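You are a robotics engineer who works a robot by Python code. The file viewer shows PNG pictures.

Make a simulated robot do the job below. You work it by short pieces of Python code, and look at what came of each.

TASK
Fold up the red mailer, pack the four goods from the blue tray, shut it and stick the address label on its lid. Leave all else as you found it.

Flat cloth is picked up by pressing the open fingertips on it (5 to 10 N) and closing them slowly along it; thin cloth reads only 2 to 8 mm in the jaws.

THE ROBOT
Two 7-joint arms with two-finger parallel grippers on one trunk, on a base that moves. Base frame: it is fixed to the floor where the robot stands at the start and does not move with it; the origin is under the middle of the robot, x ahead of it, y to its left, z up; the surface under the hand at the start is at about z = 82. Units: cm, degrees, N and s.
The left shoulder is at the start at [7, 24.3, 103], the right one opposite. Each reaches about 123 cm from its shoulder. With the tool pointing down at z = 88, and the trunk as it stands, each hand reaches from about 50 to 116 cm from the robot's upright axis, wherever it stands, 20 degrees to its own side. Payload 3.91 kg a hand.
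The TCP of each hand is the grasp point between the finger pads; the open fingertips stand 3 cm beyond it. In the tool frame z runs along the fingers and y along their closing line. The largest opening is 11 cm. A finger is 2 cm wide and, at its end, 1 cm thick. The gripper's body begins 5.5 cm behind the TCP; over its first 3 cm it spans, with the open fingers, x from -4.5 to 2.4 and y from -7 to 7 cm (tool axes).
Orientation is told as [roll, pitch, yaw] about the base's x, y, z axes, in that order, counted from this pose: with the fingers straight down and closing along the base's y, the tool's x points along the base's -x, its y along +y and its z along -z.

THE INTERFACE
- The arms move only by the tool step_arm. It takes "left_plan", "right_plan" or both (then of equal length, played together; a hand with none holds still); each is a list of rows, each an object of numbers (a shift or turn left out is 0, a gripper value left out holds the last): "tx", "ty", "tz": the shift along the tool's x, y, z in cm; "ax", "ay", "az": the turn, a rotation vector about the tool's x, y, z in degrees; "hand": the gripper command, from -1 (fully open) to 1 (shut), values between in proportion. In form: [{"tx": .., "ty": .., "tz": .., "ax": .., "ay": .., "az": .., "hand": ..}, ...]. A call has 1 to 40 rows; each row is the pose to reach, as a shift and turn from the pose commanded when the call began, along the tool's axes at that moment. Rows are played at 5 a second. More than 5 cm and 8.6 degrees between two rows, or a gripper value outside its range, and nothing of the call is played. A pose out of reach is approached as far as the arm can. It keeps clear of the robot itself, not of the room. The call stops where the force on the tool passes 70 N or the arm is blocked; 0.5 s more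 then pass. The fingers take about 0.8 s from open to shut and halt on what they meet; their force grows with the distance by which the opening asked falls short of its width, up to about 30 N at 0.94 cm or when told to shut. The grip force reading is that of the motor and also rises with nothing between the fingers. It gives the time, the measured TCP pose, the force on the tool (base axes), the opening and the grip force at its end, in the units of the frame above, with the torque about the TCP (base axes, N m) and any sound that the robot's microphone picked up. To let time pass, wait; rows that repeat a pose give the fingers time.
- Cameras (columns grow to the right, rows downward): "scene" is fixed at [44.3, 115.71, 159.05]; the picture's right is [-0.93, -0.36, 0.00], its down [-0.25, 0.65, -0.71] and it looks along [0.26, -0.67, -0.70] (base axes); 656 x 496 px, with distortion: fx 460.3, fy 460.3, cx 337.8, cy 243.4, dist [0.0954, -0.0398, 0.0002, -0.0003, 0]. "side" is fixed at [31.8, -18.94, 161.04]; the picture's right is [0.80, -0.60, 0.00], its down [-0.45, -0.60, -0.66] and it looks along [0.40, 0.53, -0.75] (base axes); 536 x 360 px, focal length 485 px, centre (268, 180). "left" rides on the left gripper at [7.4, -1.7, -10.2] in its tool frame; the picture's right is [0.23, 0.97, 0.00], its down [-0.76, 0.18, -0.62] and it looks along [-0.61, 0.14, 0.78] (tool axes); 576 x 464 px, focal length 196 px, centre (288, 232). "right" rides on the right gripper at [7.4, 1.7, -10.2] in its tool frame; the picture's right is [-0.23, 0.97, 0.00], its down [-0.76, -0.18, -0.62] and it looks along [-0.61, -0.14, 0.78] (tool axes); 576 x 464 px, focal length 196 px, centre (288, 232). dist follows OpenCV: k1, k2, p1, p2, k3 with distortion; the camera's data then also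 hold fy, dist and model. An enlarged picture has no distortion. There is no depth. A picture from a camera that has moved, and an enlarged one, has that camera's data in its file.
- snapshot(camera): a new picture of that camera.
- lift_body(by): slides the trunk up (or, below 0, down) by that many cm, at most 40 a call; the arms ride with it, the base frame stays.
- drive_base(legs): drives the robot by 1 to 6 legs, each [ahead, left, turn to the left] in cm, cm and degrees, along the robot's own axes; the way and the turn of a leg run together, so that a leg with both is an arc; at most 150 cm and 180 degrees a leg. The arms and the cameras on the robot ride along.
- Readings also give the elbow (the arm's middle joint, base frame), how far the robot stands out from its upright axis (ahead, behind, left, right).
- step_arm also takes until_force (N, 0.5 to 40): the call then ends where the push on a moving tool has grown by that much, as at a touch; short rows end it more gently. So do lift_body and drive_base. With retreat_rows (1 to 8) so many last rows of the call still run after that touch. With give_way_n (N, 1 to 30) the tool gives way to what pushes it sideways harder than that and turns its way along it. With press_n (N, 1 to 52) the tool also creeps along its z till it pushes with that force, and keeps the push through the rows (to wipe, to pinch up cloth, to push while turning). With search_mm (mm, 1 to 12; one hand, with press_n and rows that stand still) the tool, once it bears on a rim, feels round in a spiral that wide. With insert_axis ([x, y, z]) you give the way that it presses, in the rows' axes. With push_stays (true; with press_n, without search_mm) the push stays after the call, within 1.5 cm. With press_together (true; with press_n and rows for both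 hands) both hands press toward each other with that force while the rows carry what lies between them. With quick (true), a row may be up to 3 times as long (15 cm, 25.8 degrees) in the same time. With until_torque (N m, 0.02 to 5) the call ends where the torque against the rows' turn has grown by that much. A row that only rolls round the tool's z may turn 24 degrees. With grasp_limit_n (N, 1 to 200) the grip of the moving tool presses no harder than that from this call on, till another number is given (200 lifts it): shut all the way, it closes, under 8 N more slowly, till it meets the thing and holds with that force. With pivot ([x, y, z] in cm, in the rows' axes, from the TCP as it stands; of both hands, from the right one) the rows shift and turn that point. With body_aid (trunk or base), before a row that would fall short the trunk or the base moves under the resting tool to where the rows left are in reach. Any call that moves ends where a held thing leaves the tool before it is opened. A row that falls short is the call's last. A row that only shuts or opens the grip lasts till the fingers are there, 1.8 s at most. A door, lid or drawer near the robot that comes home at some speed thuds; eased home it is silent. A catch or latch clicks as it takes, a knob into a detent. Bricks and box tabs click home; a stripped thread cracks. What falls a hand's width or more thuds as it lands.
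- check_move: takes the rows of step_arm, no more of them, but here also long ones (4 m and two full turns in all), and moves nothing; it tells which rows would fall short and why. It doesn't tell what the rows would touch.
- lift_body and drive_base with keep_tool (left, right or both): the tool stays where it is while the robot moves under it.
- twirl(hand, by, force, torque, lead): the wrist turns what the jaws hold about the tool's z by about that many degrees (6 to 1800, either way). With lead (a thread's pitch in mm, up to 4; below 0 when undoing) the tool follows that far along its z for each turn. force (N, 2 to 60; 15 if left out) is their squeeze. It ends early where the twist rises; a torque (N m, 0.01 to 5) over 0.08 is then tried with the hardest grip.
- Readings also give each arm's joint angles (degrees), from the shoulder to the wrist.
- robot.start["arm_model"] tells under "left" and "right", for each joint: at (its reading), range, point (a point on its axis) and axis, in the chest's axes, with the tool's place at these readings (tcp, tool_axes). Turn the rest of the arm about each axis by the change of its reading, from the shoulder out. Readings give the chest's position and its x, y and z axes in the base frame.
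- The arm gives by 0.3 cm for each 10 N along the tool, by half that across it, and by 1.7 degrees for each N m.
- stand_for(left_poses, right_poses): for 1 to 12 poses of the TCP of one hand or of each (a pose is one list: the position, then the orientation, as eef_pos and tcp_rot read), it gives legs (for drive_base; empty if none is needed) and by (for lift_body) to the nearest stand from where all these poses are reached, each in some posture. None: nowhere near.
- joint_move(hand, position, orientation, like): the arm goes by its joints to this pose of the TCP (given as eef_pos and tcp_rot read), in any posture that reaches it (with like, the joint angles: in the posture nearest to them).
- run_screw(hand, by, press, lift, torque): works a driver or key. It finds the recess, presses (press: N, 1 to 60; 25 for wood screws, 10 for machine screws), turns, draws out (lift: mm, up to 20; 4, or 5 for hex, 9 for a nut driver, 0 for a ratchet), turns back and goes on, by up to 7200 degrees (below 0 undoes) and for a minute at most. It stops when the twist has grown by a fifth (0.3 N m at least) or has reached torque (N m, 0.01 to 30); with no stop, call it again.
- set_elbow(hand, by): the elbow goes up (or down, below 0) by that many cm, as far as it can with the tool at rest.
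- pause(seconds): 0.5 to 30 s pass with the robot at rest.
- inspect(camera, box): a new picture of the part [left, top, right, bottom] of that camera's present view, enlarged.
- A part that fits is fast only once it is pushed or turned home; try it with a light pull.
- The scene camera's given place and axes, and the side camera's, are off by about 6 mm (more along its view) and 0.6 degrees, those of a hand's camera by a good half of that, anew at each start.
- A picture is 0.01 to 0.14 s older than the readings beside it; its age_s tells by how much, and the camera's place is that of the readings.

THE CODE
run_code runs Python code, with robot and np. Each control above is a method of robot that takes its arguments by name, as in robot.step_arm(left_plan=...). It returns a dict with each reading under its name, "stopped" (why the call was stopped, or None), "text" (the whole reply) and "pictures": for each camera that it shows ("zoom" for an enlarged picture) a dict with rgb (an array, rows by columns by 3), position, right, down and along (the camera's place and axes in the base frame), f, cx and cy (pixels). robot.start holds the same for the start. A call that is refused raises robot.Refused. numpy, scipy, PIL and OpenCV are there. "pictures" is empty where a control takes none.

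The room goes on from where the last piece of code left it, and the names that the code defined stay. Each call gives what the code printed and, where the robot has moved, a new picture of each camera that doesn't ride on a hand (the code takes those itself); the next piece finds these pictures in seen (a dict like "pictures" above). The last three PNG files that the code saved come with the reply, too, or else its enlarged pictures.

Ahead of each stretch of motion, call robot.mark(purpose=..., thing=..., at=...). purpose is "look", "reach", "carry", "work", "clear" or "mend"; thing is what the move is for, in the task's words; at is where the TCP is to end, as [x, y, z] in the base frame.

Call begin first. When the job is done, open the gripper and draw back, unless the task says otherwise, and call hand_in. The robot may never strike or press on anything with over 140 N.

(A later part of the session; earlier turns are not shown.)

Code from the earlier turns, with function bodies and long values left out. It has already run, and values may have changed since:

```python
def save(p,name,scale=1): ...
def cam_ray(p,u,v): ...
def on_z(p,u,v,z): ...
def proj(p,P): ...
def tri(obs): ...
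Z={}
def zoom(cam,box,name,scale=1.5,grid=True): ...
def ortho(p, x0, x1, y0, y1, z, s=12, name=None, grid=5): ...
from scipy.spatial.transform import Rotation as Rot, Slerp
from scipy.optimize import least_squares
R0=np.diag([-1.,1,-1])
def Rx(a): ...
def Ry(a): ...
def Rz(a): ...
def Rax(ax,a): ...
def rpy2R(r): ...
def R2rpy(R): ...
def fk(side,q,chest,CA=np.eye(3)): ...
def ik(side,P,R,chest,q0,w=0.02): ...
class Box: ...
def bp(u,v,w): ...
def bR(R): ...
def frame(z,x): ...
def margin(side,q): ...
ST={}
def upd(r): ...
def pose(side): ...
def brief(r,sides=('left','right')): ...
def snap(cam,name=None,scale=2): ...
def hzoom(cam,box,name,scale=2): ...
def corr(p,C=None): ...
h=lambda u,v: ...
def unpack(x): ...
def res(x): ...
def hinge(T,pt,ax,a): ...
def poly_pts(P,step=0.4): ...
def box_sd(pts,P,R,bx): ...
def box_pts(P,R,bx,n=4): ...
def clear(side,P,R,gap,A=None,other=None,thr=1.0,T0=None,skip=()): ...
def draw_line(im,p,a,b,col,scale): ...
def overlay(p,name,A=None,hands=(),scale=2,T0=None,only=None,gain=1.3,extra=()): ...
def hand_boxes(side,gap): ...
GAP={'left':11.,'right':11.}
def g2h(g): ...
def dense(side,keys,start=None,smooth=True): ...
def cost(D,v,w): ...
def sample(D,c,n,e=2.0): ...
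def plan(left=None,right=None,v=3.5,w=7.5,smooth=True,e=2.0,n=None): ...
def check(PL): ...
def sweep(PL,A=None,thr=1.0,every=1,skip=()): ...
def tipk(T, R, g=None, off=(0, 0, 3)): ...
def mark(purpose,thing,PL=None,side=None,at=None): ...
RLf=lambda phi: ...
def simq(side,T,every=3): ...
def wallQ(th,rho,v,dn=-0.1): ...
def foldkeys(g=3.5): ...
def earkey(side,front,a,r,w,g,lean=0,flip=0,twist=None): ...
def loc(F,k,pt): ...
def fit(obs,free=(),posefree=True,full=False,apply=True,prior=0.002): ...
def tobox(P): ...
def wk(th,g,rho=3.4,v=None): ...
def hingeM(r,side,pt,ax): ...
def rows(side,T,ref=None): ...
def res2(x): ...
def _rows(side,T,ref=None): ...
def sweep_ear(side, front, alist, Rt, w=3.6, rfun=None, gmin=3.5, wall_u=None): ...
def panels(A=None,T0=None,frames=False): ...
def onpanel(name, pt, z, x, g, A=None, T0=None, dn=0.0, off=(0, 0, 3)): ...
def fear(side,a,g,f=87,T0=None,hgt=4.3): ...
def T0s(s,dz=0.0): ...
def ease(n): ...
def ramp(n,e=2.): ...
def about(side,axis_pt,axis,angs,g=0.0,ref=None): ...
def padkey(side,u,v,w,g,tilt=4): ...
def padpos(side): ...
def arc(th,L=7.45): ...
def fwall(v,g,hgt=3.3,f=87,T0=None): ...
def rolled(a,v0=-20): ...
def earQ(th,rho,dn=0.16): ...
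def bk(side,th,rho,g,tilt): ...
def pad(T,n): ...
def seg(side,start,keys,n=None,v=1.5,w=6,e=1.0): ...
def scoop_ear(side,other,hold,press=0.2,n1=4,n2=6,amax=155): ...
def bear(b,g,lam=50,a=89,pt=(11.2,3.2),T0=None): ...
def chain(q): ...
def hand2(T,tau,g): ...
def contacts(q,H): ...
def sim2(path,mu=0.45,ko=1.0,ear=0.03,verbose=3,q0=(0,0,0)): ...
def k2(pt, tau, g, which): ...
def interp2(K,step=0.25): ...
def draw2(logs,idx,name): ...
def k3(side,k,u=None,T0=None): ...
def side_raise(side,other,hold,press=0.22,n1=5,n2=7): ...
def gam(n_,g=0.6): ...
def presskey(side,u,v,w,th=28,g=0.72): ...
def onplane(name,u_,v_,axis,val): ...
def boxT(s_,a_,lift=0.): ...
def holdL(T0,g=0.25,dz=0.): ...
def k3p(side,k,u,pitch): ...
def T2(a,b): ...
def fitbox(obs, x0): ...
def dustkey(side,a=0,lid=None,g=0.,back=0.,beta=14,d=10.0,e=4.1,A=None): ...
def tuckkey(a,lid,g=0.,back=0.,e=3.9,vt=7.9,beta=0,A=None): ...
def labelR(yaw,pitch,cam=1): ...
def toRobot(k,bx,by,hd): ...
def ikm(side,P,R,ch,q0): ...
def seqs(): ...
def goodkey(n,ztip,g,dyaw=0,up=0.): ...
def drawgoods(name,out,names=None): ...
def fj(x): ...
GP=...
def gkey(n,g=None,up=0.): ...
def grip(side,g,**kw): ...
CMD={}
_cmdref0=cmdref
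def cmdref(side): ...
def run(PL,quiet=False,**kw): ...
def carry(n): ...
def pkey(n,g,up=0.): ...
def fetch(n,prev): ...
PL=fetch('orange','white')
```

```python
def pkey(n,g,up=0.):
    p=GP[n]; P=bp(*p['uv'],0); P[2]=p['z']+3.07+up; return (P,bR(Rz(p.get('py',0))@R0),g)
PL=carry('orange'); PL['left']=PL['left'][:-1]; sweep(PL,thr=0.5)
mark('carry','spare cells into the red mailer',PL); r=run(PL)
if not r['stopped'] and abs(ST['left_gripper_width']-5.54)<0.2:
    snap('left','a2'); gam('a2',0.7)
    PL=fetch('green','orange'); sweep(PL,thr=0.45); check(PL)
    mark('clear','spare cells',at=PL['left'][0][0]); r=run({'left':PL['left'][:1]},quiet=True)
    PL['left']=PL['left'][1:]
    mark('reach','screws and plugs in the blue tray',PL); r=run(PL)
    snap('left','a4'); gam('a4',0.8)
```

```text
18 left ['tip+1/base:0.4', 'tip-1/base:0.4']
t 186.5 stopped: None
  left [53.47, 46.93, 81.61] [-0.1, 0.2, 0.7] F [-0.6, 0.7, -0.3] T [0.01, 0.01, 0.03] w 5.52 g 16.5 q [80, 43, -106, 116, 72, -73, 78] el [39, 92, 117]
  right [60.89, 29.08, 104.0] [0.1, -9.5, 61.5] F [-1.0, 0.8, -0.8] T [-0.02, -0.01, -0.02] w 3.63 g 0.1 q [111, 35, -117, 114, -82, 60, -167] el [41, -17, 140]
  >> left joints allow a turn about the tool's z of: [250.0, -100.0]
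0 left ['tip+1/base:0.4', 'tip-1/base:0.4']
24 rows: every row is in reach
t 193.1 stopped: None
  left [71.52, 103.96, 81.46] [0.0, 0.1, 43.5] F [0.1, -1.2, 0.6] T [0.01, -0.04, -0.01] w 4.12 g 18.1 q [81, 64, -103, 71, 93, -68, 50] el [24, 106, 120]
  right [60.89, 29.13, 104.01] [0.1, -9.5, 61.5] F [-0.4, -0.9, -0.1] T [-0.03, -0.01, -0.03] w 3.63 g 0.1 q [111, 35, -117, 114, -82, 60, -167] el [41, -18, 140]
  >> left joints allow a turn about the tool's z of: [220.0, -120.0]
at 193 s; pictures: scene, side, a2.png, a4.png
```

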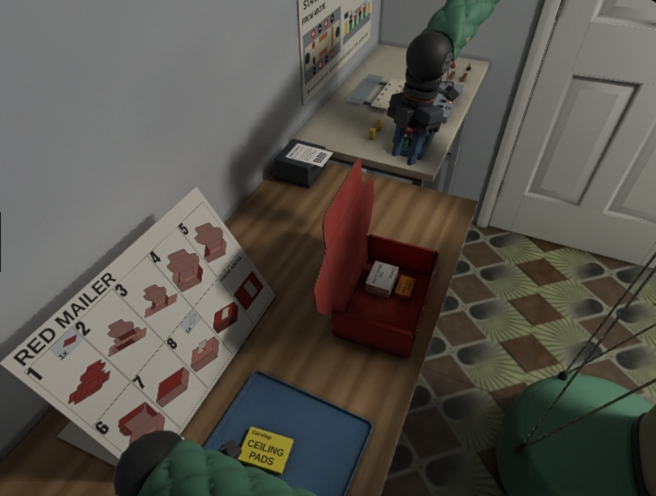

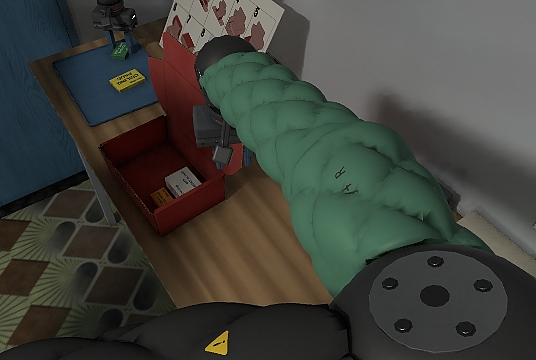

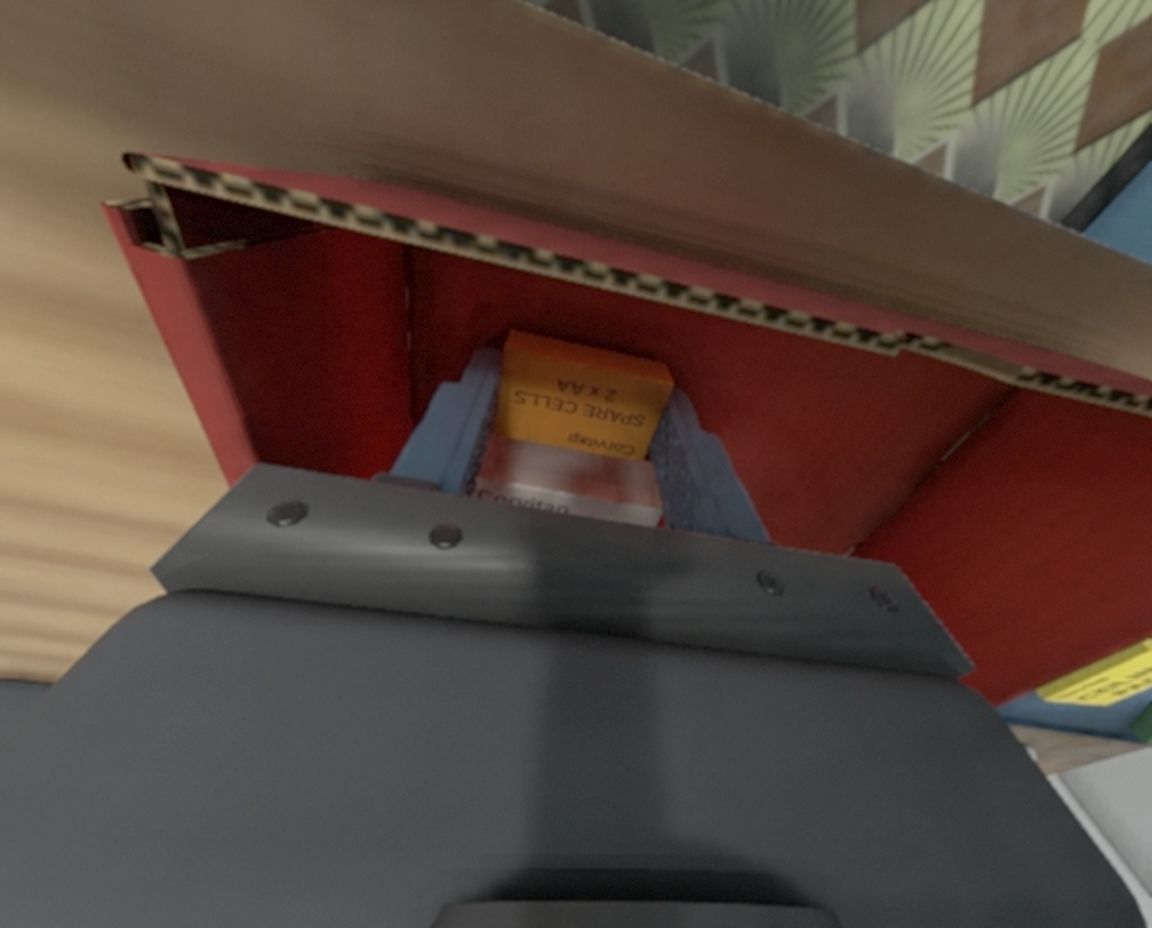

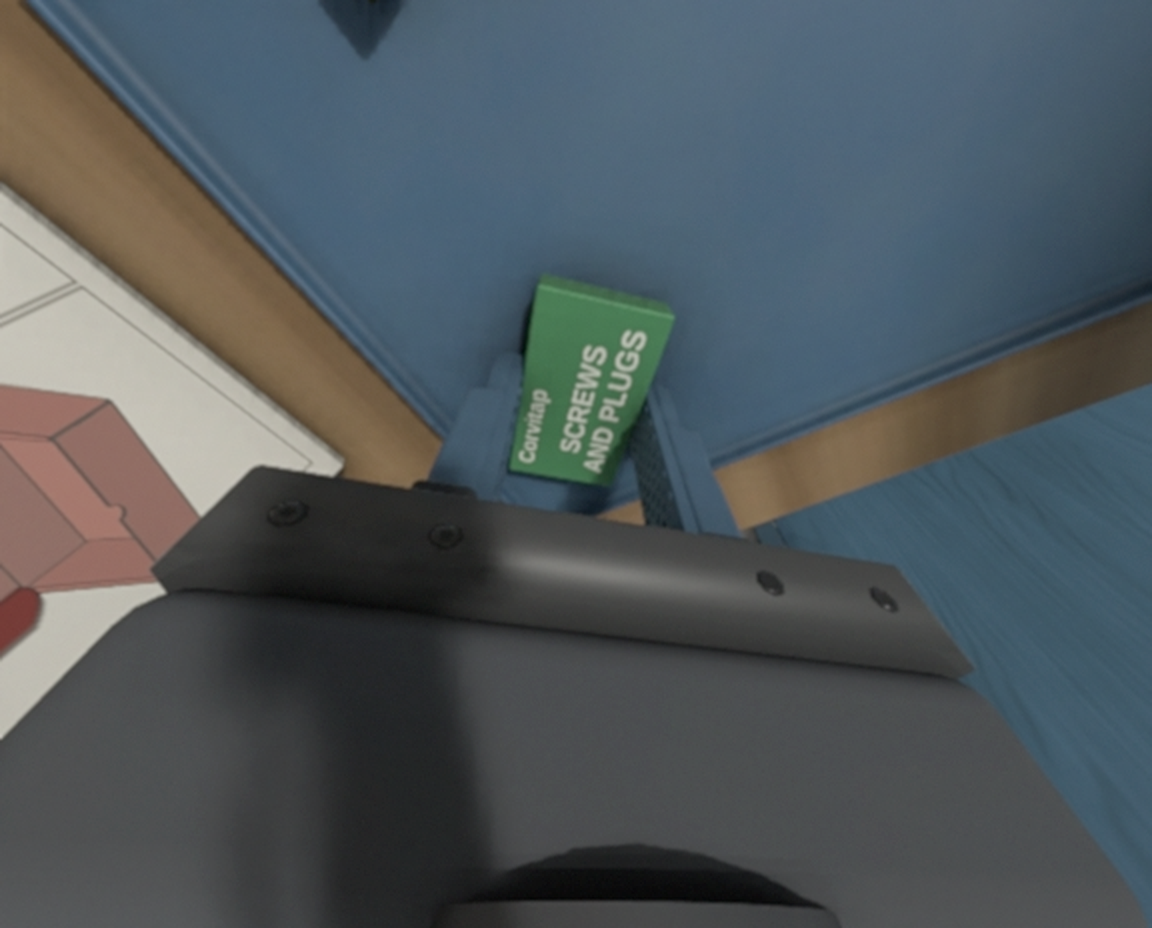

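```python
GP['green']['uv']=(-3.55,5.0); GP['yellow']['uv']=(3.0,5.2)
PL=carry('green'); PL['left']=PL['left'][:-1]; sweep(PL,thr=0.4); check(PL)
mark('carry','screws and plugs into the red mailer',PL); r=run(PL)
if not r['stopped'] and abs(ST['left_gripper_width']-4.12)<0.2:
    snap('left','a2'); gam('a2',0.7)
    GP['green']['w']=3.85
    PL=fetch('yellow','green'); sweep(PL,thr=0.35); check(PL)
    mark('clear','screws and plugs',at=PL['left'][0][0]); r=run({'left':PL['left'][:1]},quiet=True)
    PL['left']=PL['left'][1:]
    mark('reach','ceiling pads in the blue tray',PL); r=run(PL)
    snap('left','a4'); gam('a4',0.8)
```

```text
20 rows: every row is in reach
t 197.5 stopped: None
  left [52.65, 56.61, 81.62] [0.1, 0.1, 90.4] F [-0.2, 1.0, -0.7] T [0.01, 0.0, 0.0] w 4.12 g 18.1 q [80, 53, -106, 119, 72, -72, 160] el [32, 100, 118]
  right [60.95, 29.05, 103.91] [0.1, -9.5, 61.5] F [-1.1, -0.7, 0.8] T [-0.02, -0.01, 0.0] w 3.63 g 0.1 q [111, 35, -117, 114, -82, 60, -167] el [41, -18, 140]
  >> left joints allow a turn about the tool's z of: [330.0, -10.0]
  off left [-0.22 -0.14  0.09] 0.2
21 rows: every row is in reach
  off left [-0.19 -0.15  0.09] 0.2
t 203.4 stopped: None
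  left [66.49, 90.39, 81.4] [0.2, 0.0, 4.5] F [-0.6, -0.7, -0.1] T [-0.03, -0.01, 0.0] w 5.45 g 16.5 q [82, 66, -105, 90, 86, -67, 30] el [22, 107, 121]
  right [60.94, 29.05, 103.92] [0.1, -9.5, 61.5] F [-0.2, 0.6, 0.6] T [-0.04, 0.06, -0.04] w 3.63 g 0.0 q [111, 35, -117, 114, -82, 60, -167] el [41, -18, 140]
  >> left joints allow a turn about the tool's z of: [200.0, -140.0]
at 203 s; pictures: scene, side, a2.png, a4.png
```

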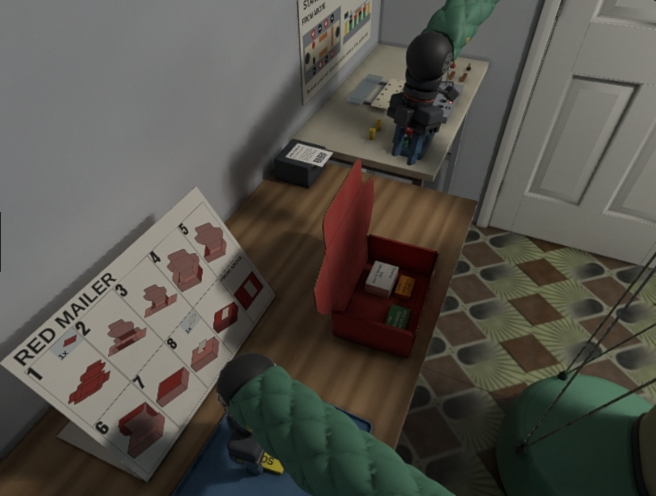

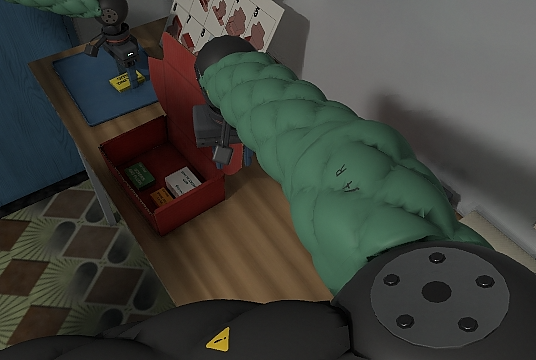

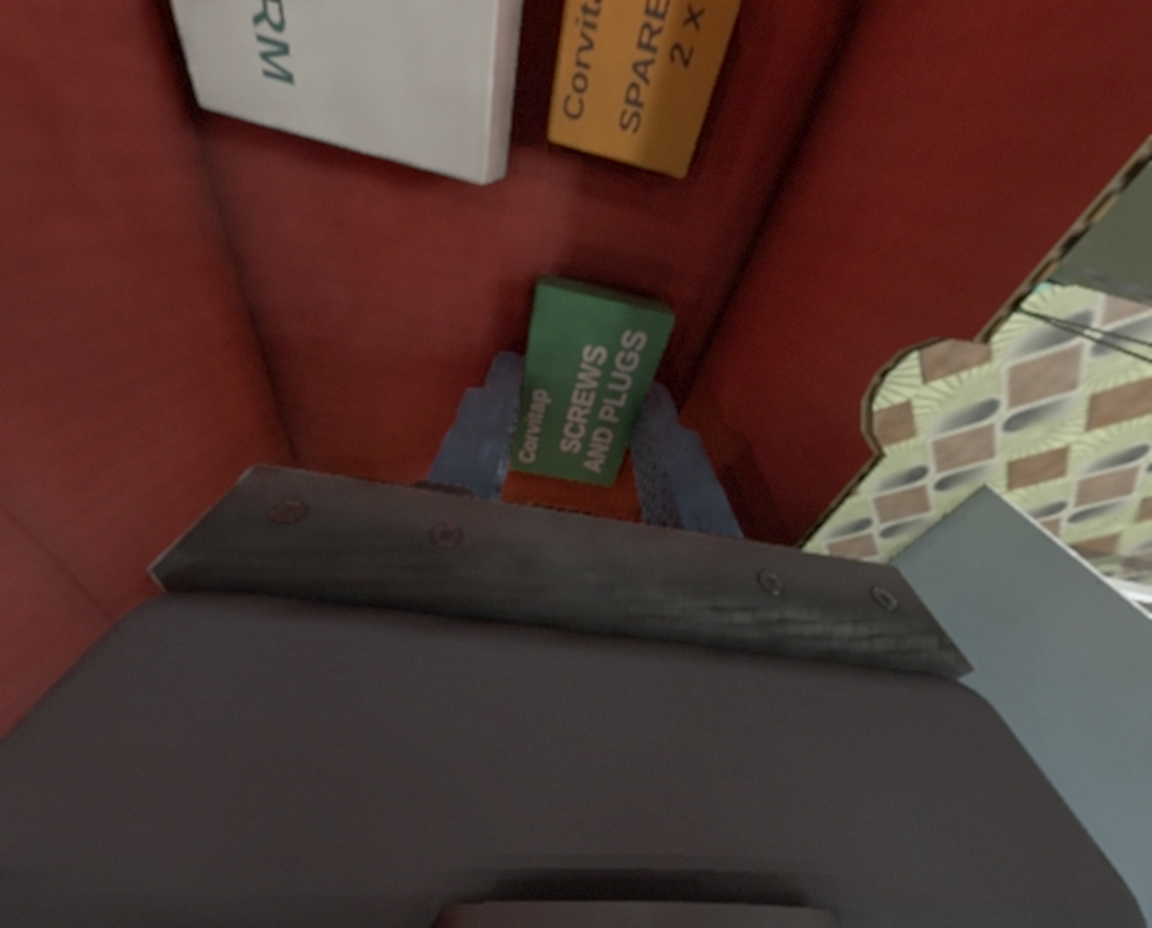

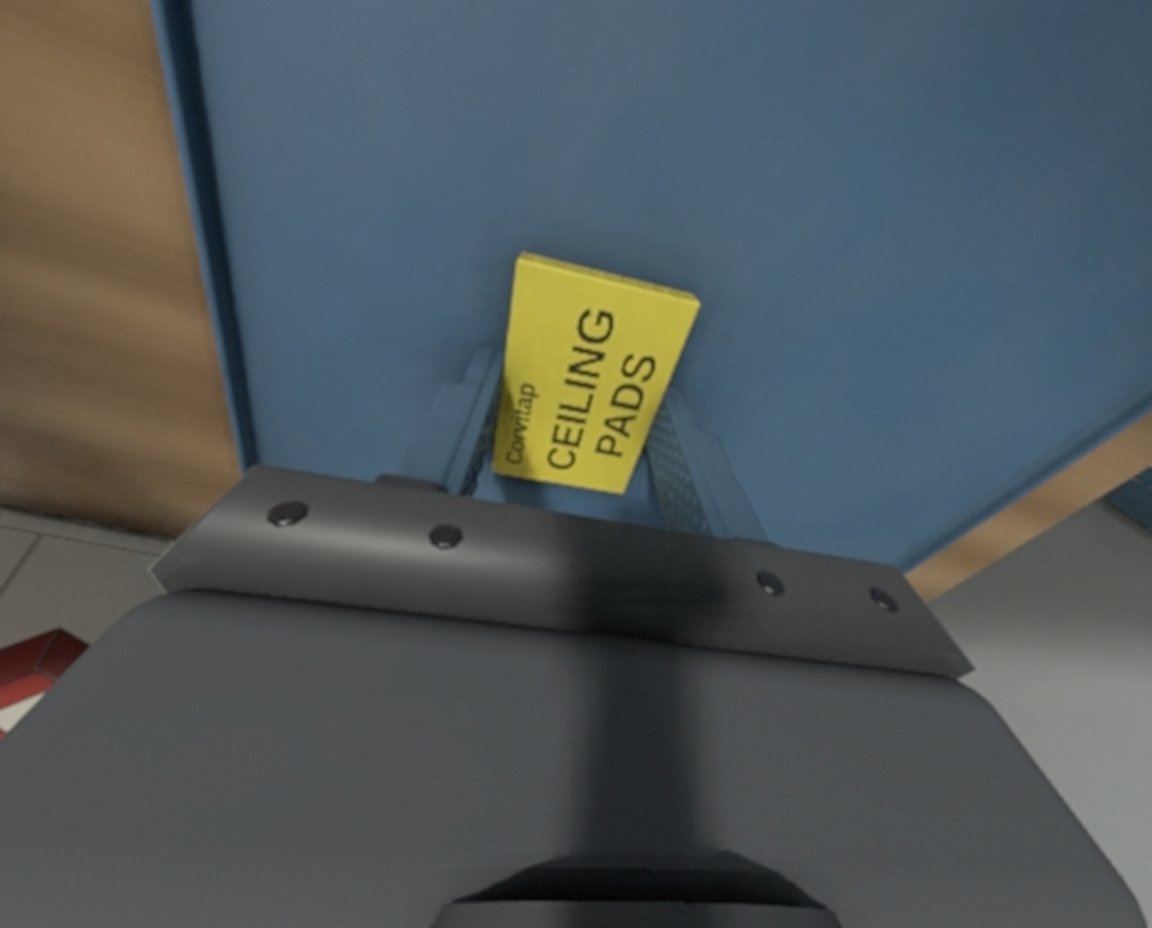

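```python
hzoom('scene',[300,150,450,360],'m1'); gam('m1',0.65)
hzoom('side',[90,20,250,245],'m2'); gam('m2',0.65)
snap('right','m3'); gam('m3',0.7)
```

```text
at 203 s; pictures: m1.png, m2.png, m3.png
```

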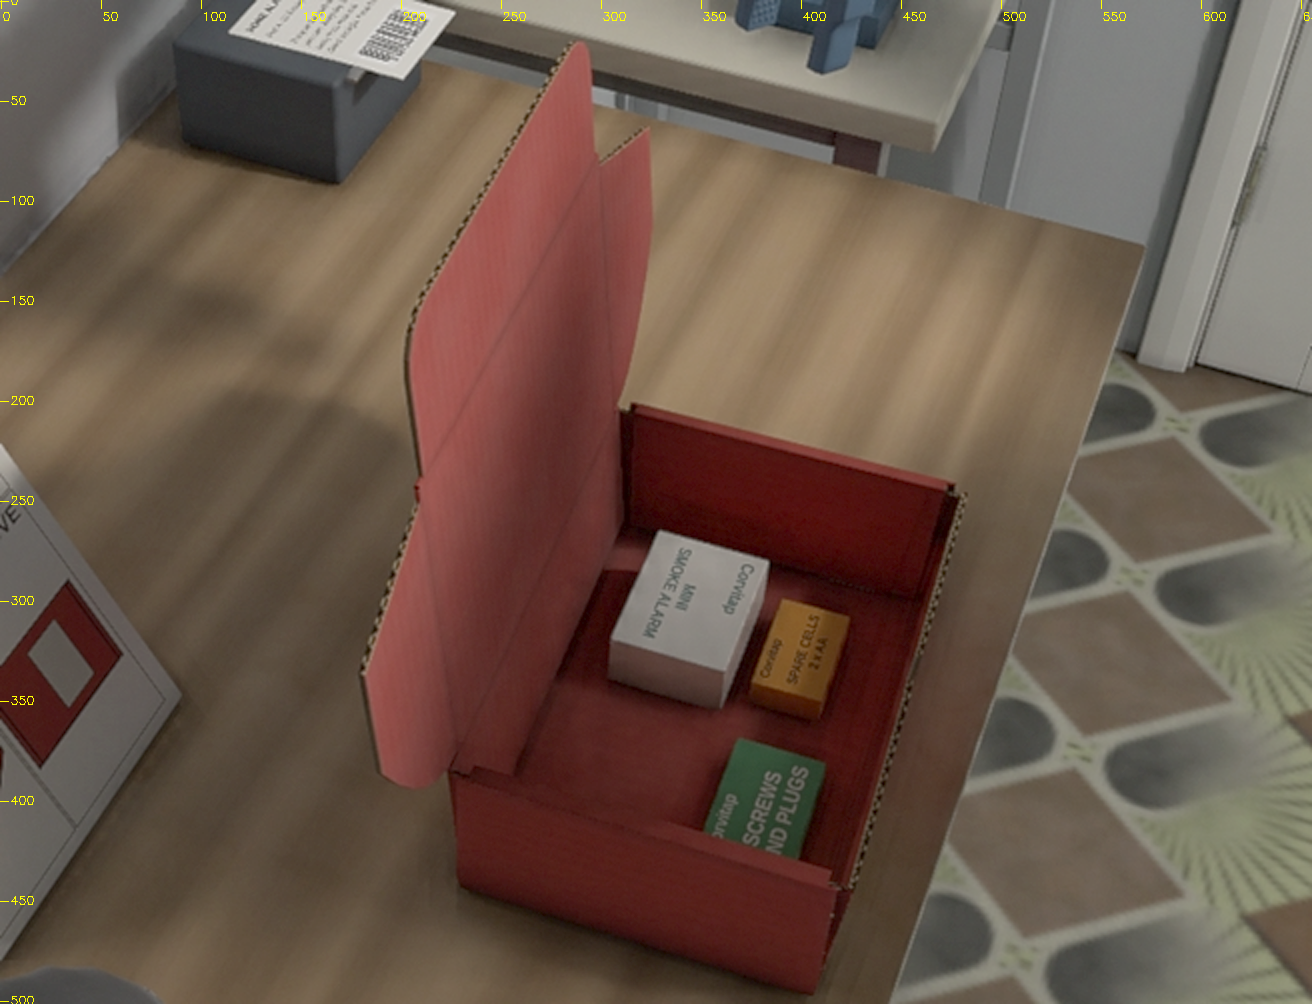

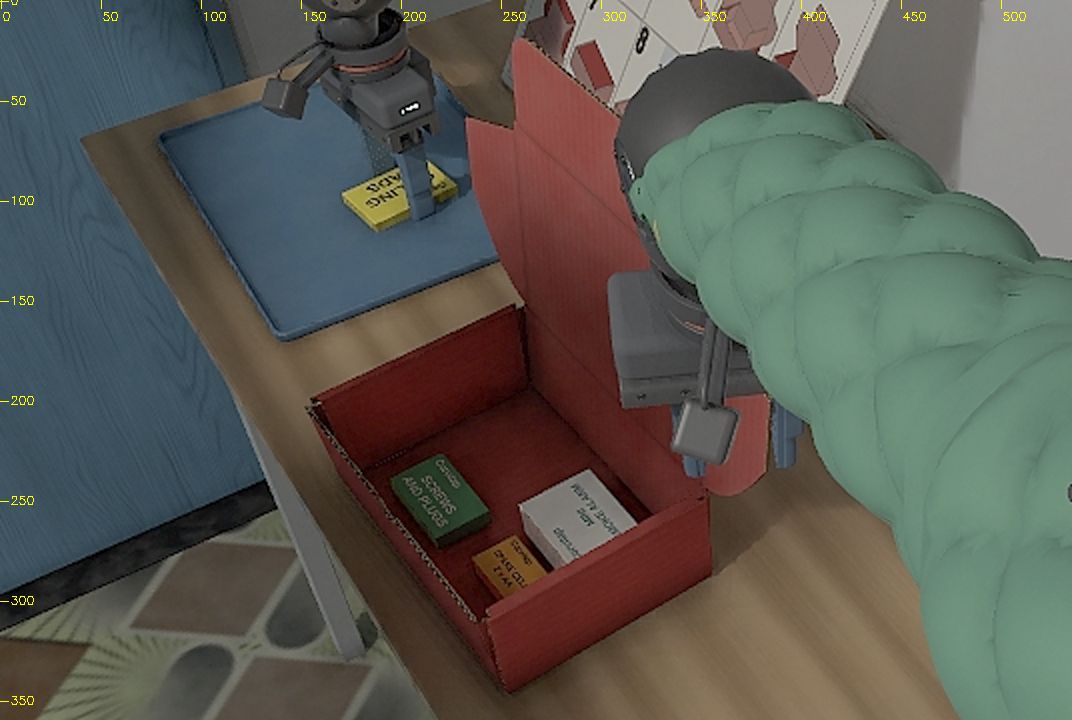

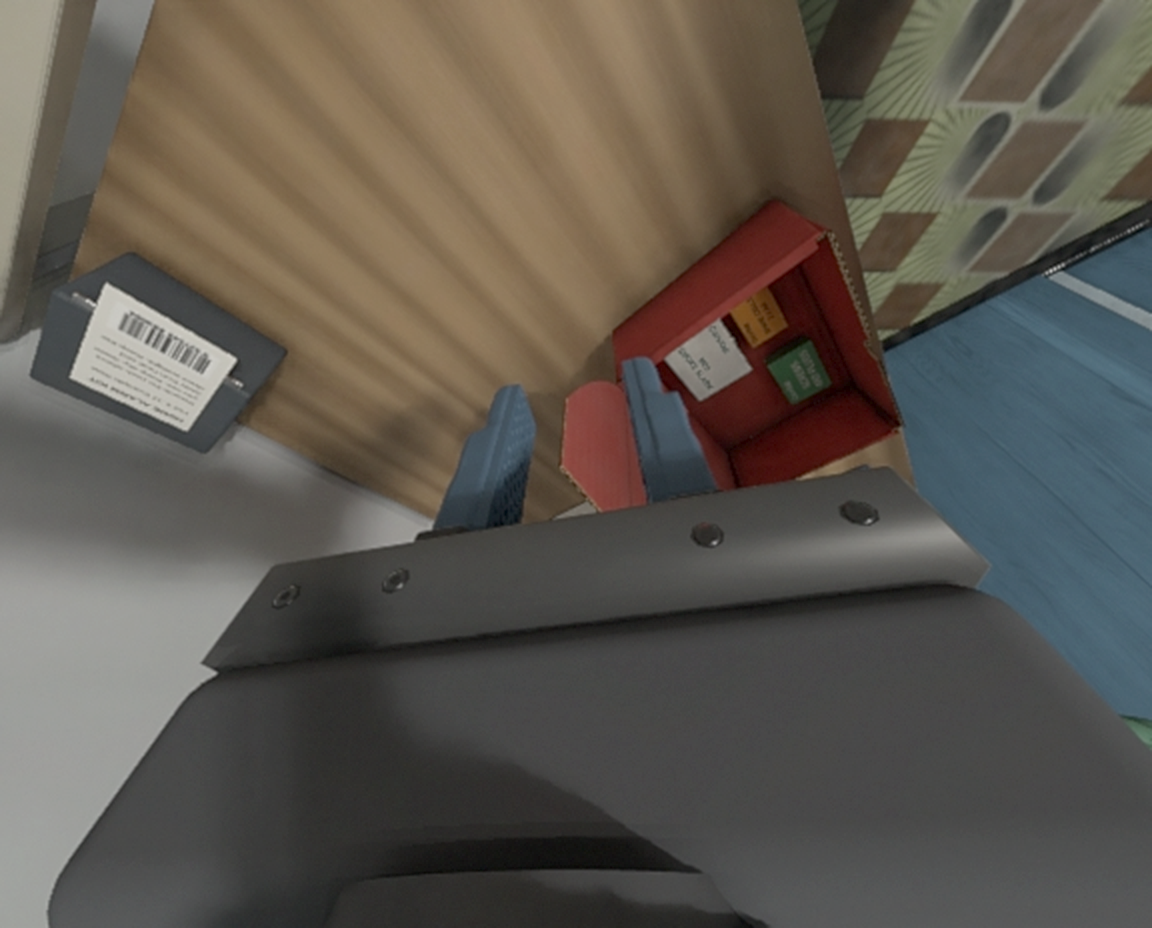

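```python
qm=[corr(Z[n_]) for n_ in ('m1','m2','m3')]
def TT(*obs):
    X,e_=tri([(qm[i],*h(a,b)) for i,a,b in obs]); return tobox(X).round(2),np.round(e_,2)
print('dL outer top',TT((0,364,672),(1,468,119)))
print('dL root top',TT((0,417,503),(1,513,128)))
print('lid top left',TT((0,419,480),(1,516,120)))
print('dR outer top',TT((0,647,129),(2,562,468)))
print('front top L',TT((0,850,887),(1,309,408),(2,900,427)))
print('front top R',TT((0,963,493),(1,478,622),(2,829,232)))
print('back top R',TT((0,622,411),(1,704,495)))
print('back top L',TT((0,455,770),(1,522,304)))
print('bot front R',TT((1,510,692),(2,776,200)),'bot back R',TT((1,711,574),(2,612,331)))
print('bot L',tobox(on_z(qm[0],*h(812,993),78.05)).round(2),tobox(on_z(qm[0],*h(460,886),78.05)).round(2))
obs=[('m1',364,672,'dL',(28,17.8)),('m1',417,503,'dL',(30.3,11.05)),('m1',419,480,'lid',(31,11.05)),('m1',647,129,'dR',(28,-17.8)),('m1',600,165,'dR',(30.3,-11.05)),
('m1',850,887,'f',(-15.47,11.75)),('m1',963,493,'f',(-15.47,-11.75)),('m1',622,411,'b',(15.6,-11.75)),('m1',455,770,'b',(15.6,11.75)),('m1',812,993,'base',(-8.05,12.15,-0.2)),('m1',460,886,'base',(8.05,12.15,-0.2)),
('m2',468,119,'dL',(28,17.8)),('m2',513,128,'dL',(30.3,11.05)),('m2',309,408,'f',(-15.47,11.75)),('m2',478,622,'f',(-15.47,-11.75)),('m2',704,495,'b',(15.6,-11.75)),('m2',510,692,'base',(-8.05,-12.15,-0.2)),('m2',711,574,'base',(8.05,-12.15,-0.2)),
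('m3',562,468,'dR',(28,-17.8)),('m3',829,232,'f',(-15.47,-11.75)),('m3',776,200,'base',(-8.05,-12.15,-0.2)),('m3',612,331,'base',(8.05,-12.15,-0.2))]
fit(obs,free=('f','b','lid','dL','dR'))
```

```text
dL outer top (array([ 9.42, 17.66, 19.79]), array([0.02, 0.02]))
dL root top (array([ 9.84, 11.38, 22.35]), array([0., 0.]))
lid top left (array([ 9.94, 10.95, 23.14]), array([0.02, 0.02]))
dR outer top (array([  9.83, -17.38,  19.9 ]), array([0.16, 0.16]))
front top L (array([-8.44, 11.67,  7.37]), array([0.16, 0.13, 0.28]))
front top R (array([ -8.29, -11.65,   7.49]), array([0.08, 0.05, 0.12]))
back top R (array([  8.31, -11.38,   7.42]), array([0.01, 0.01]))
back top L (array([ 8.15, 11.93,  7.62]), array([0.04, 0.04]))
bot front R (array([ -7.74, -11.9 ,  -0.1 ]), array([0.05, 0.05])) bot back R (array([  8.14, -11.73,  -0.27]), array([0.12, 0.12]))
bot L [-8.01 11.96 -0.2 ] [ 7.77 12.21 -0.2 ]
pose [56.54 51.93 78.25] 1.01  {'f': np.float64(85.7), 'b': np.float64(88.3), 'lid': np.float64(-4.9), 'dL': np.float64(0.4), 'dR': np.float64(-0.1)} res mm [-1.3  3.2  0.7  1.9 -0.8  5.4 -0.5 -0.7 -0.4  2.1 -1.6  2.3 -1.   1.7
  0.2 -0.8 -0.3  1.6 -0.1  2.5 -3.   0.5 -1.5 -1.4  0.7  3.6  0.3 -0.
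  0.9  1.5  1.2  0.9 -0.4  2.1  3.2  0.3 -0.  -3.4  0.2 -2.9 -0.4 -3.9
 -0.8 -0.6]
at 203 s; pictures: none, as the robot has not moved
```

```python
GP['yellow']['uv']=(2.7,5.0)
PL=carry('yellow'); PL['left']=PL['left'][:-1]; sweep(PL,thr=0.9,skip=('base',)); check(PL)
mark('carry','ceiling pads into the red mailer',PL); r=run(PL)
snap('left','a2'); gam('a2',0.7)
# test the dust flap approach
def dustkey(side,a=0,lid=None,g=0.,back=0.,beta=10,d=10.0,e=4.5,A=None,lead=0.):
    s=1 if side=='left' else -1; b_=np.radians(beta); n='dL' if s>0 else 'dR'
    z_=-np.array([np.cos(b_),s*np.sin(b_),0]); x_=np.array([-np.sin(b_),s*np.cos(b_),0])
    A={**(A or {}),n:a}
    if lid is not None: A['lid']=lid
    k=onpanel(n,(15.75+d,s*(11.05+e)),z_,x_,g,A=A,off=(0,0,3+back))
    if lead:
        k2_=onpanel(n,(15.75+d,s*(11.05+e)),z_,x_,g,A={**A,n:a+lead},off=(0,0,3+back)); Rn=k2_[1]
        k=(k[0]+(k[1]-Rn)@np.array([0,0,3+back]),Rn,g)
    return k
for lead in (15,20,25,30):
    T=seg('right',(*cmdref('right'),3.6),[dustkey('right',0,g=3.6,back=4.5,lead=lead),dustkey('right',0,g=3.6,lead=lead)],v=2)
    T+=[dustkey('right',a_) for a_ in np.arange(lead,99,8)]+[dustkey('right',98,l_) for l_ in np.arange(0,56,6)]
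    print(lead); check({'right':T})
```

```text
15 left ['tip+1/table:0.6', 'tip-1/table:0.6']
16 rows: every row is in reach
t 207.0 stopped: None
  left [59.1, 56.99, 81.39] [0.0, 0.2, 1.0] F [0.4, 0.0, 0.3] T [-0.02, 0.0, 0.01] w 5.45 g 15.9 q [83, 50, -108, 111, 76, -70, 66] el [35, 97, 119]
  right [60.95, 29.06, 103.92] [0.1, -9.5, 61.5] F [-1.1, 0.7, -0.4] T [0.01, 0.01, -0.02] w 3.63 g 0.1 q [111, 35, -117, 114, -82, 61, -167] el [41, -18, 140]
  >> left joints allow a turn about the tool's z of: [240.0, -110.0]
15
29 rows: right hand would fall short: row 2, 3, 4, 5, 6, 7, 8, 9, 10 (row 2: joint 7 at its end (1 is at the shoulder); short by 0.8 cm and 2.0 degrees; another posture of the arm reaches the last pose; with body_aid the robot looks for a place from which the rows are in reach)
20
28 rows: right hand would fall short: row 3, 4, 5, 6, 7, 8, 9 (row 3: joint 7 at its end (1 is at the shoulder); short by 2.1 cm and 3.0 degrees; another posture of the arm reaches the last pose; with body_aid the robot looks for a place from which the rows are in reach)
25
28 rows: right hand would fall short: row 3, 4, 5, 6, 7, 8, 9 (row 3: joint 7 at its end (1 is at the shoulder); short by 0.4 cm and 0.0 degrees; another posture of the arm reaches the last pose; with body_aid the robot looks for a place from which the rows are in reach)
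30
27 rows: every row is in reach
at 207 s; pictures: scene, side, a2.png
```

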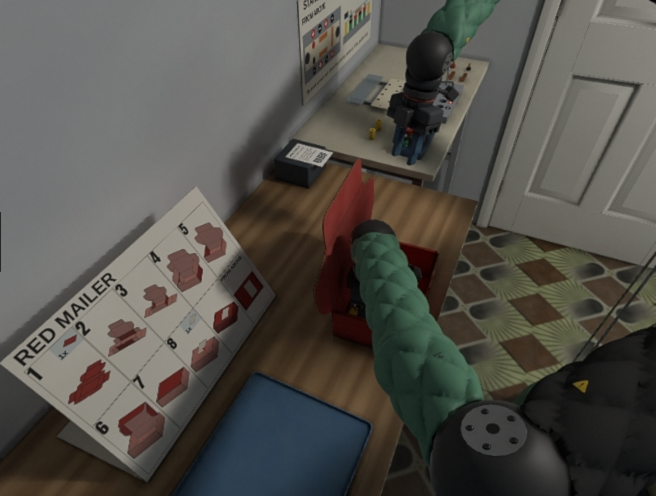

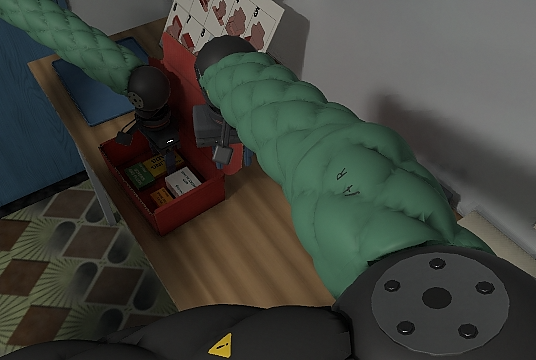

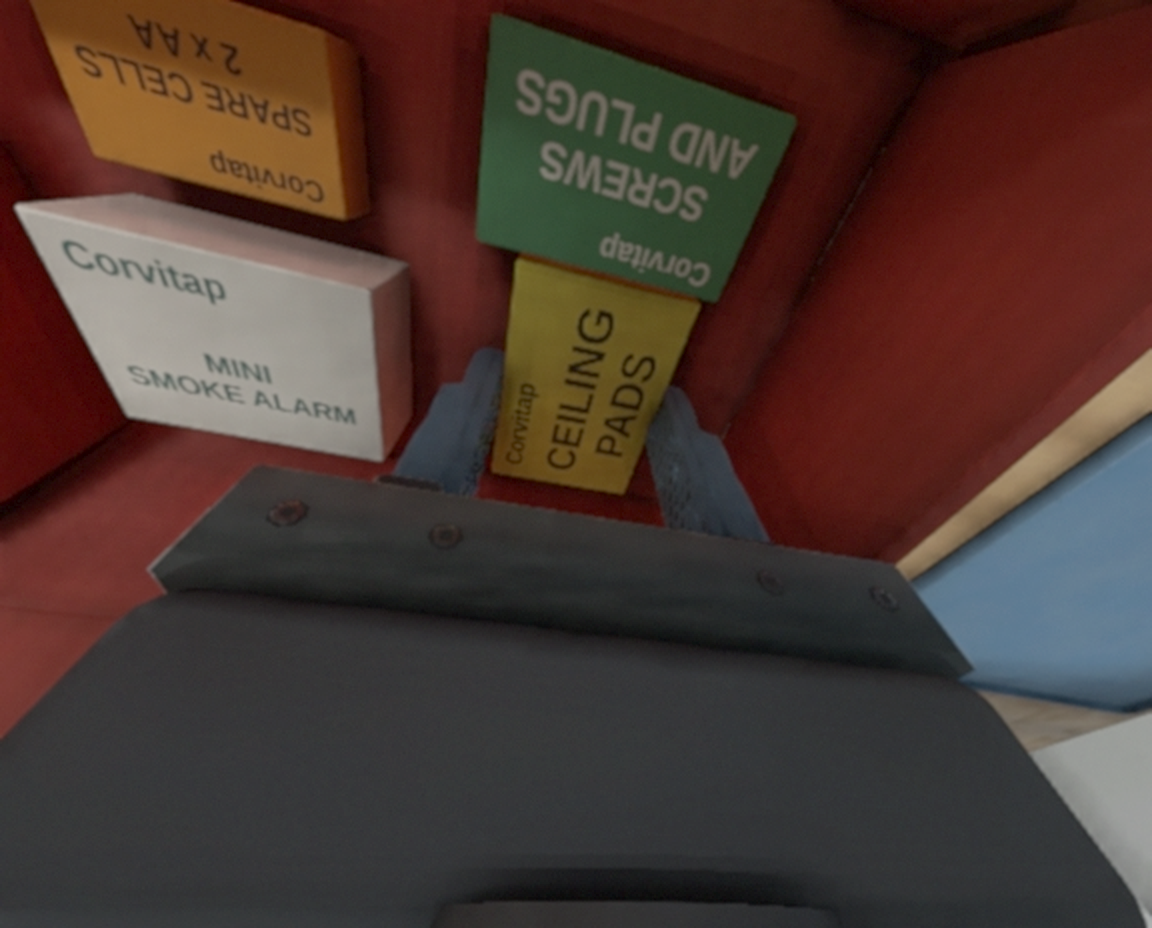

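```python
ch=np.array(ST['chest position']); CA=np.array(ST['chest axes']).T
def ik_el(side,P,R,q0,ez):
    def f(q):
        p,r,pts=fk(side,q,ch,CA); return np.r_[p-P,np.degrees(Rot.from_matrix(r@R.T).as_rotvec())*0.5,(pts[3][2]-ez)*0.3]
    s=least_squares(f,q0); return s.x,np.linalg.norm(s.fun)
q0=np.array(ST['right_joint angles'])
for beta in (0,10,25):
    k_=dustkey('right',0,beta=beta)
    print(beta,[(ez,ik_el('right',k_[0],k_[1],q0,ez)[0][4:].round(0).tolist()) for ez in (105,115,125,135,145)])
for beta,lead in ((0,15),(0,22),(25,15),(25,22)):
    T=seg('right',(*cmdref('right'),3.6),[dustkey('right',0,g=3.6,back=4.5,lead=lead,beta=beta),dustkey('right',0,g=3.6,lead=lead,beta=beta)],v=2)
    print(beta,lead); check({'right':T})
```

```text
0 [(105, [-106.0, 109.0, -204.0]), (115, [-94.0, 96.0, -202.0]), (125, [-83.0, 84.0, -202.0]), (135, [-72.0, 71.0, -205.0]), (145, [-56.0, 58.0, -212.0])]
10 [(105, [-101.0, 100.0, -204.0]), (115, [-90.0, 87.0, -203.0]), (125, [-80.0, 74.0, -204.0]), (135, [-68.0, 62.0, -208.0]), (145, [-50.0, 50.0, -217.0])]
25 [(105, [-93.0, 85.0, -207.0]), (115, [-83.0, 72.0, -208.0]), (125, [-72.0, 60.0, -211.0]), (135, [-58.0, 48.0, -217.0]), (145, [-34.0, 37.0, -233.0])]
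0 15
9 rows: right hand would fall short: row 2, 3, 4, 5, 6, 7, 8, 9 (row 2: joint 7 at its end (1 is at the shoulder); short by 0.3 cm and 1.0 degrees; another posture of the arm reaches the last pose; with body_aid the robot looks for a place from which the rows are in reach)
0 22
9 rows: right hand would fall short: row 3, 4, 5, 6, 7, 8, 9 (row 3: joint 7 at its end (1 is at the shoulder); short by 0.6 cm and 1.0 degrees; another posture of the arm reaches the last pose; with body_aid the robot looks for a place from which the rows are in reach)
25 15
8 rows: right hand would fall short: row 2, 3, 4, 5, 6, 7, 8 (row 2: joint 7 at its end (1 is at the shoulder); short by 1.0 cm and 3.0 degrees; another posture of the arm reaches the last pose; with body_aid the robot looks for a place from which the rows are in reach)
25 22
7 rows: right hand would fall short: row 2, 3, 4, 5, 6, 7 (row 2: joint 7 at its end (1 is at the shoulder); short by 0.6 cm and 2.0 degrees; another posture of the arm reaches the last pose; with body_aid the robot looks for a place from which the rows are in reach)
at 207 s; pictures: scene, side
```

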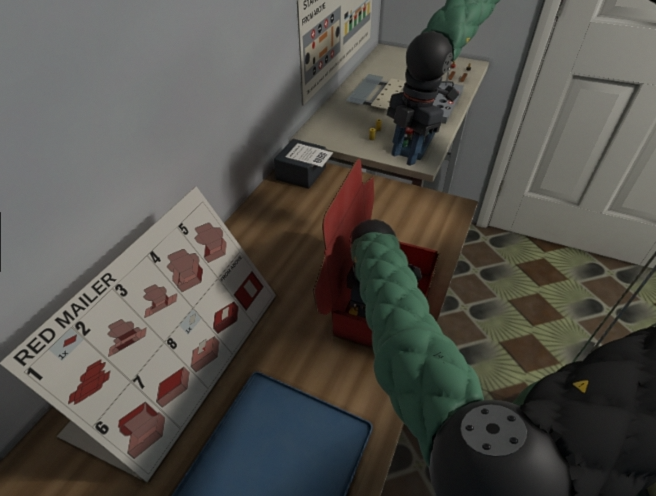

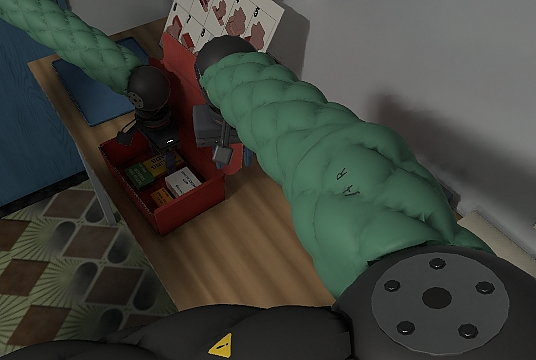

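```python
P,R=cmdref('left'); g0=6.7
kL=[(P+[-0.3,0.1,4.5],R,g0),(np.array([58.3,59.5,92.5]),Rz(-14)@R0,5.5),(np.array([60.3,66.5,100.]),Rz(-52)@Ry(-5)@R0,4.0),dustkey('left',0,g=3.2,d=14.6,e=6.0),dustkey('left',0,g=3.2,d=12.0,e=5.0),dustkey('left',0,g=3.2)]
TL=seg('left',(P,R,g0),kL,v=3.2,w=7.5,e=2)
LEAD=35
kR=[dustkey('right',0,g=4.2,d=14.8,e=6.2,lead=LEAD),dustkey('right',0,g=4.2,d=12.0,e=5.0,lead=LEAD),dustkey('right',0,g=4.2,lead=LEAD)]
r0=(*cmdref('right'),3.6); nR=10
TR=[r0]*(len(TL)-nR)+seg('right',r0,kR,n=nR,e=2)
PL={'left':TL,'right':TR}; sweep(PL,thr=0.9); check(PL)
# folding phase
def foldrows():
    TL=[];TR=[]
    aa=np.r_[4,10,17,24,30,35,41,48,55,62,69,76,83,89,94,97,98]
    for a_ in aa:
        TL.append(dustkey('left',a_,g=0.)); dl=max(LEAD-a_,0)
        TR.append(dustkey('right',a_,g=max(0.,2*np.tan(np.radians(dl))+0.27-0.55),lead=dl))
    return aa,{'left':TL,'right':TR}
aa,PF=foldrows()
for i in range(len(aa)):
    for sd in PF:
        c_=clear(sd,*PF[sd][i],A={'dL':aa[i],'dR':aa[i]},thr=0.9,skip=('dL','dR'))
        if c_: print(aa[i],sd,c_)
check({sd:PL[sd]+PF[sd]+[dustkey(sd,98,l_) for l_ in np.arange(0,56,6)] for sd in PL})
```

```text
11 left ['tip+1/dL:0.9']
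12 left ['tip+1/dL:0.3']
13 left ['tip+1/dL:0.9']
18 rows: every row is in reach
98 left ['body/tuck:0.8']
98 right ['body/tuck:0.8']
45 rows: every row is in reach
at 207 s; pictures: scene, side
```

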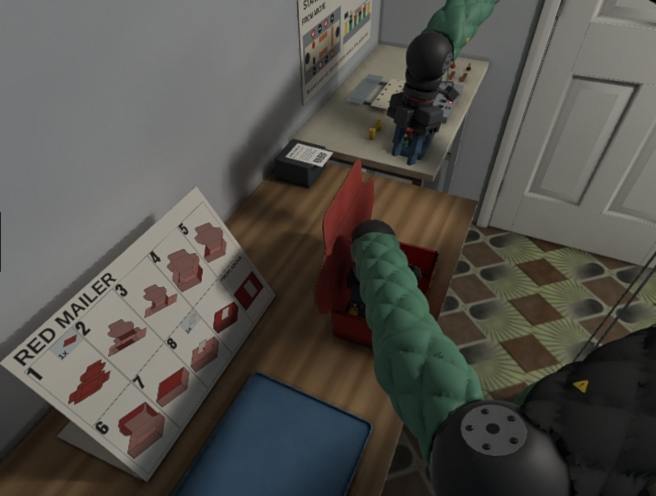

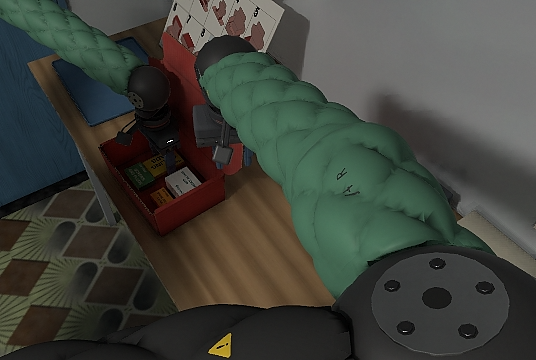

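```python
kL=[(P+[-0.3,0.1,4.5],R,g0),(np.array([58.3,59.8,93.5]),Rz(-16)@R0,5.5),(np.array([61,67.3,102.6]),Rz(-58)@Ry(-6)@R0,4.0),dustkey('left',0,g=3.4,d=14.8,e=6.0),dustkey('left',0,g=3.2,d=12.0,e=5.0),dustkey('left',0,g=3.2)]
TL=seg('left',(P,R,g0),kL,v=3.2,w=7.5,e=2)
TR=[r0]*(len(TL)-nR)+seg('right',r0,kR,n=nR,e=2)
PL={'left':TL,'right':TR}; sweep(PL,thr=1.2)
mark('clear','ceiling pads',at=P); r=run({'left':[(P,R,g0)]},quiet=True)
mark('reach','dust flaps of the red mailer',PL,'left'); r=run(PL)
snap('left','a2'); overlay(Z['a2'],'o1',gain=1.5); snap('right','a3'); overlay(Z['a3'],'o2',gain=1.5)
```

```text
14 right ['tip+1/dR:1.2']
15 right ['tip+1/dR:1.2', 'tip-1/dR:1.1']
16 right ['tip+1/dR:1.2', 'tip-1/dR:1.0']
17 right ['body/tuck:1.1', 'tip+1/dR:1.2', 'tip-1/dR:0.9', 'fin-1/dR:1.0']
t 212.6 stopped: None
  left [66.1, 68.26, 98.72] [-6.9, -9.8, -87.7] F [0.4, 0.2, 0.9] T [0.0, 0.03, 0.01] w 3.23 g 0.1 q [92, 58, -100, 102, 101, -80, -46] el [29, 103, 125]
  right [66.31, 36.11, 98.64] [5.4, -6.3, 55.2] F [0.4, 1.6, 0.5] T [-0.05, 0.02, -0.02] w 4.21 g 0.2 q [105, 25, -116, 101, -76, 61, -166] el [46, -10, 136]
  >> left joints allow a turn about the tool's z of: [120.0, -220.0] | right joints allow a turn about the tool's z of: [360.0, 0.0]
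at 213 s; pictures: scene, side, o1.png, a3.png, o2.png
```

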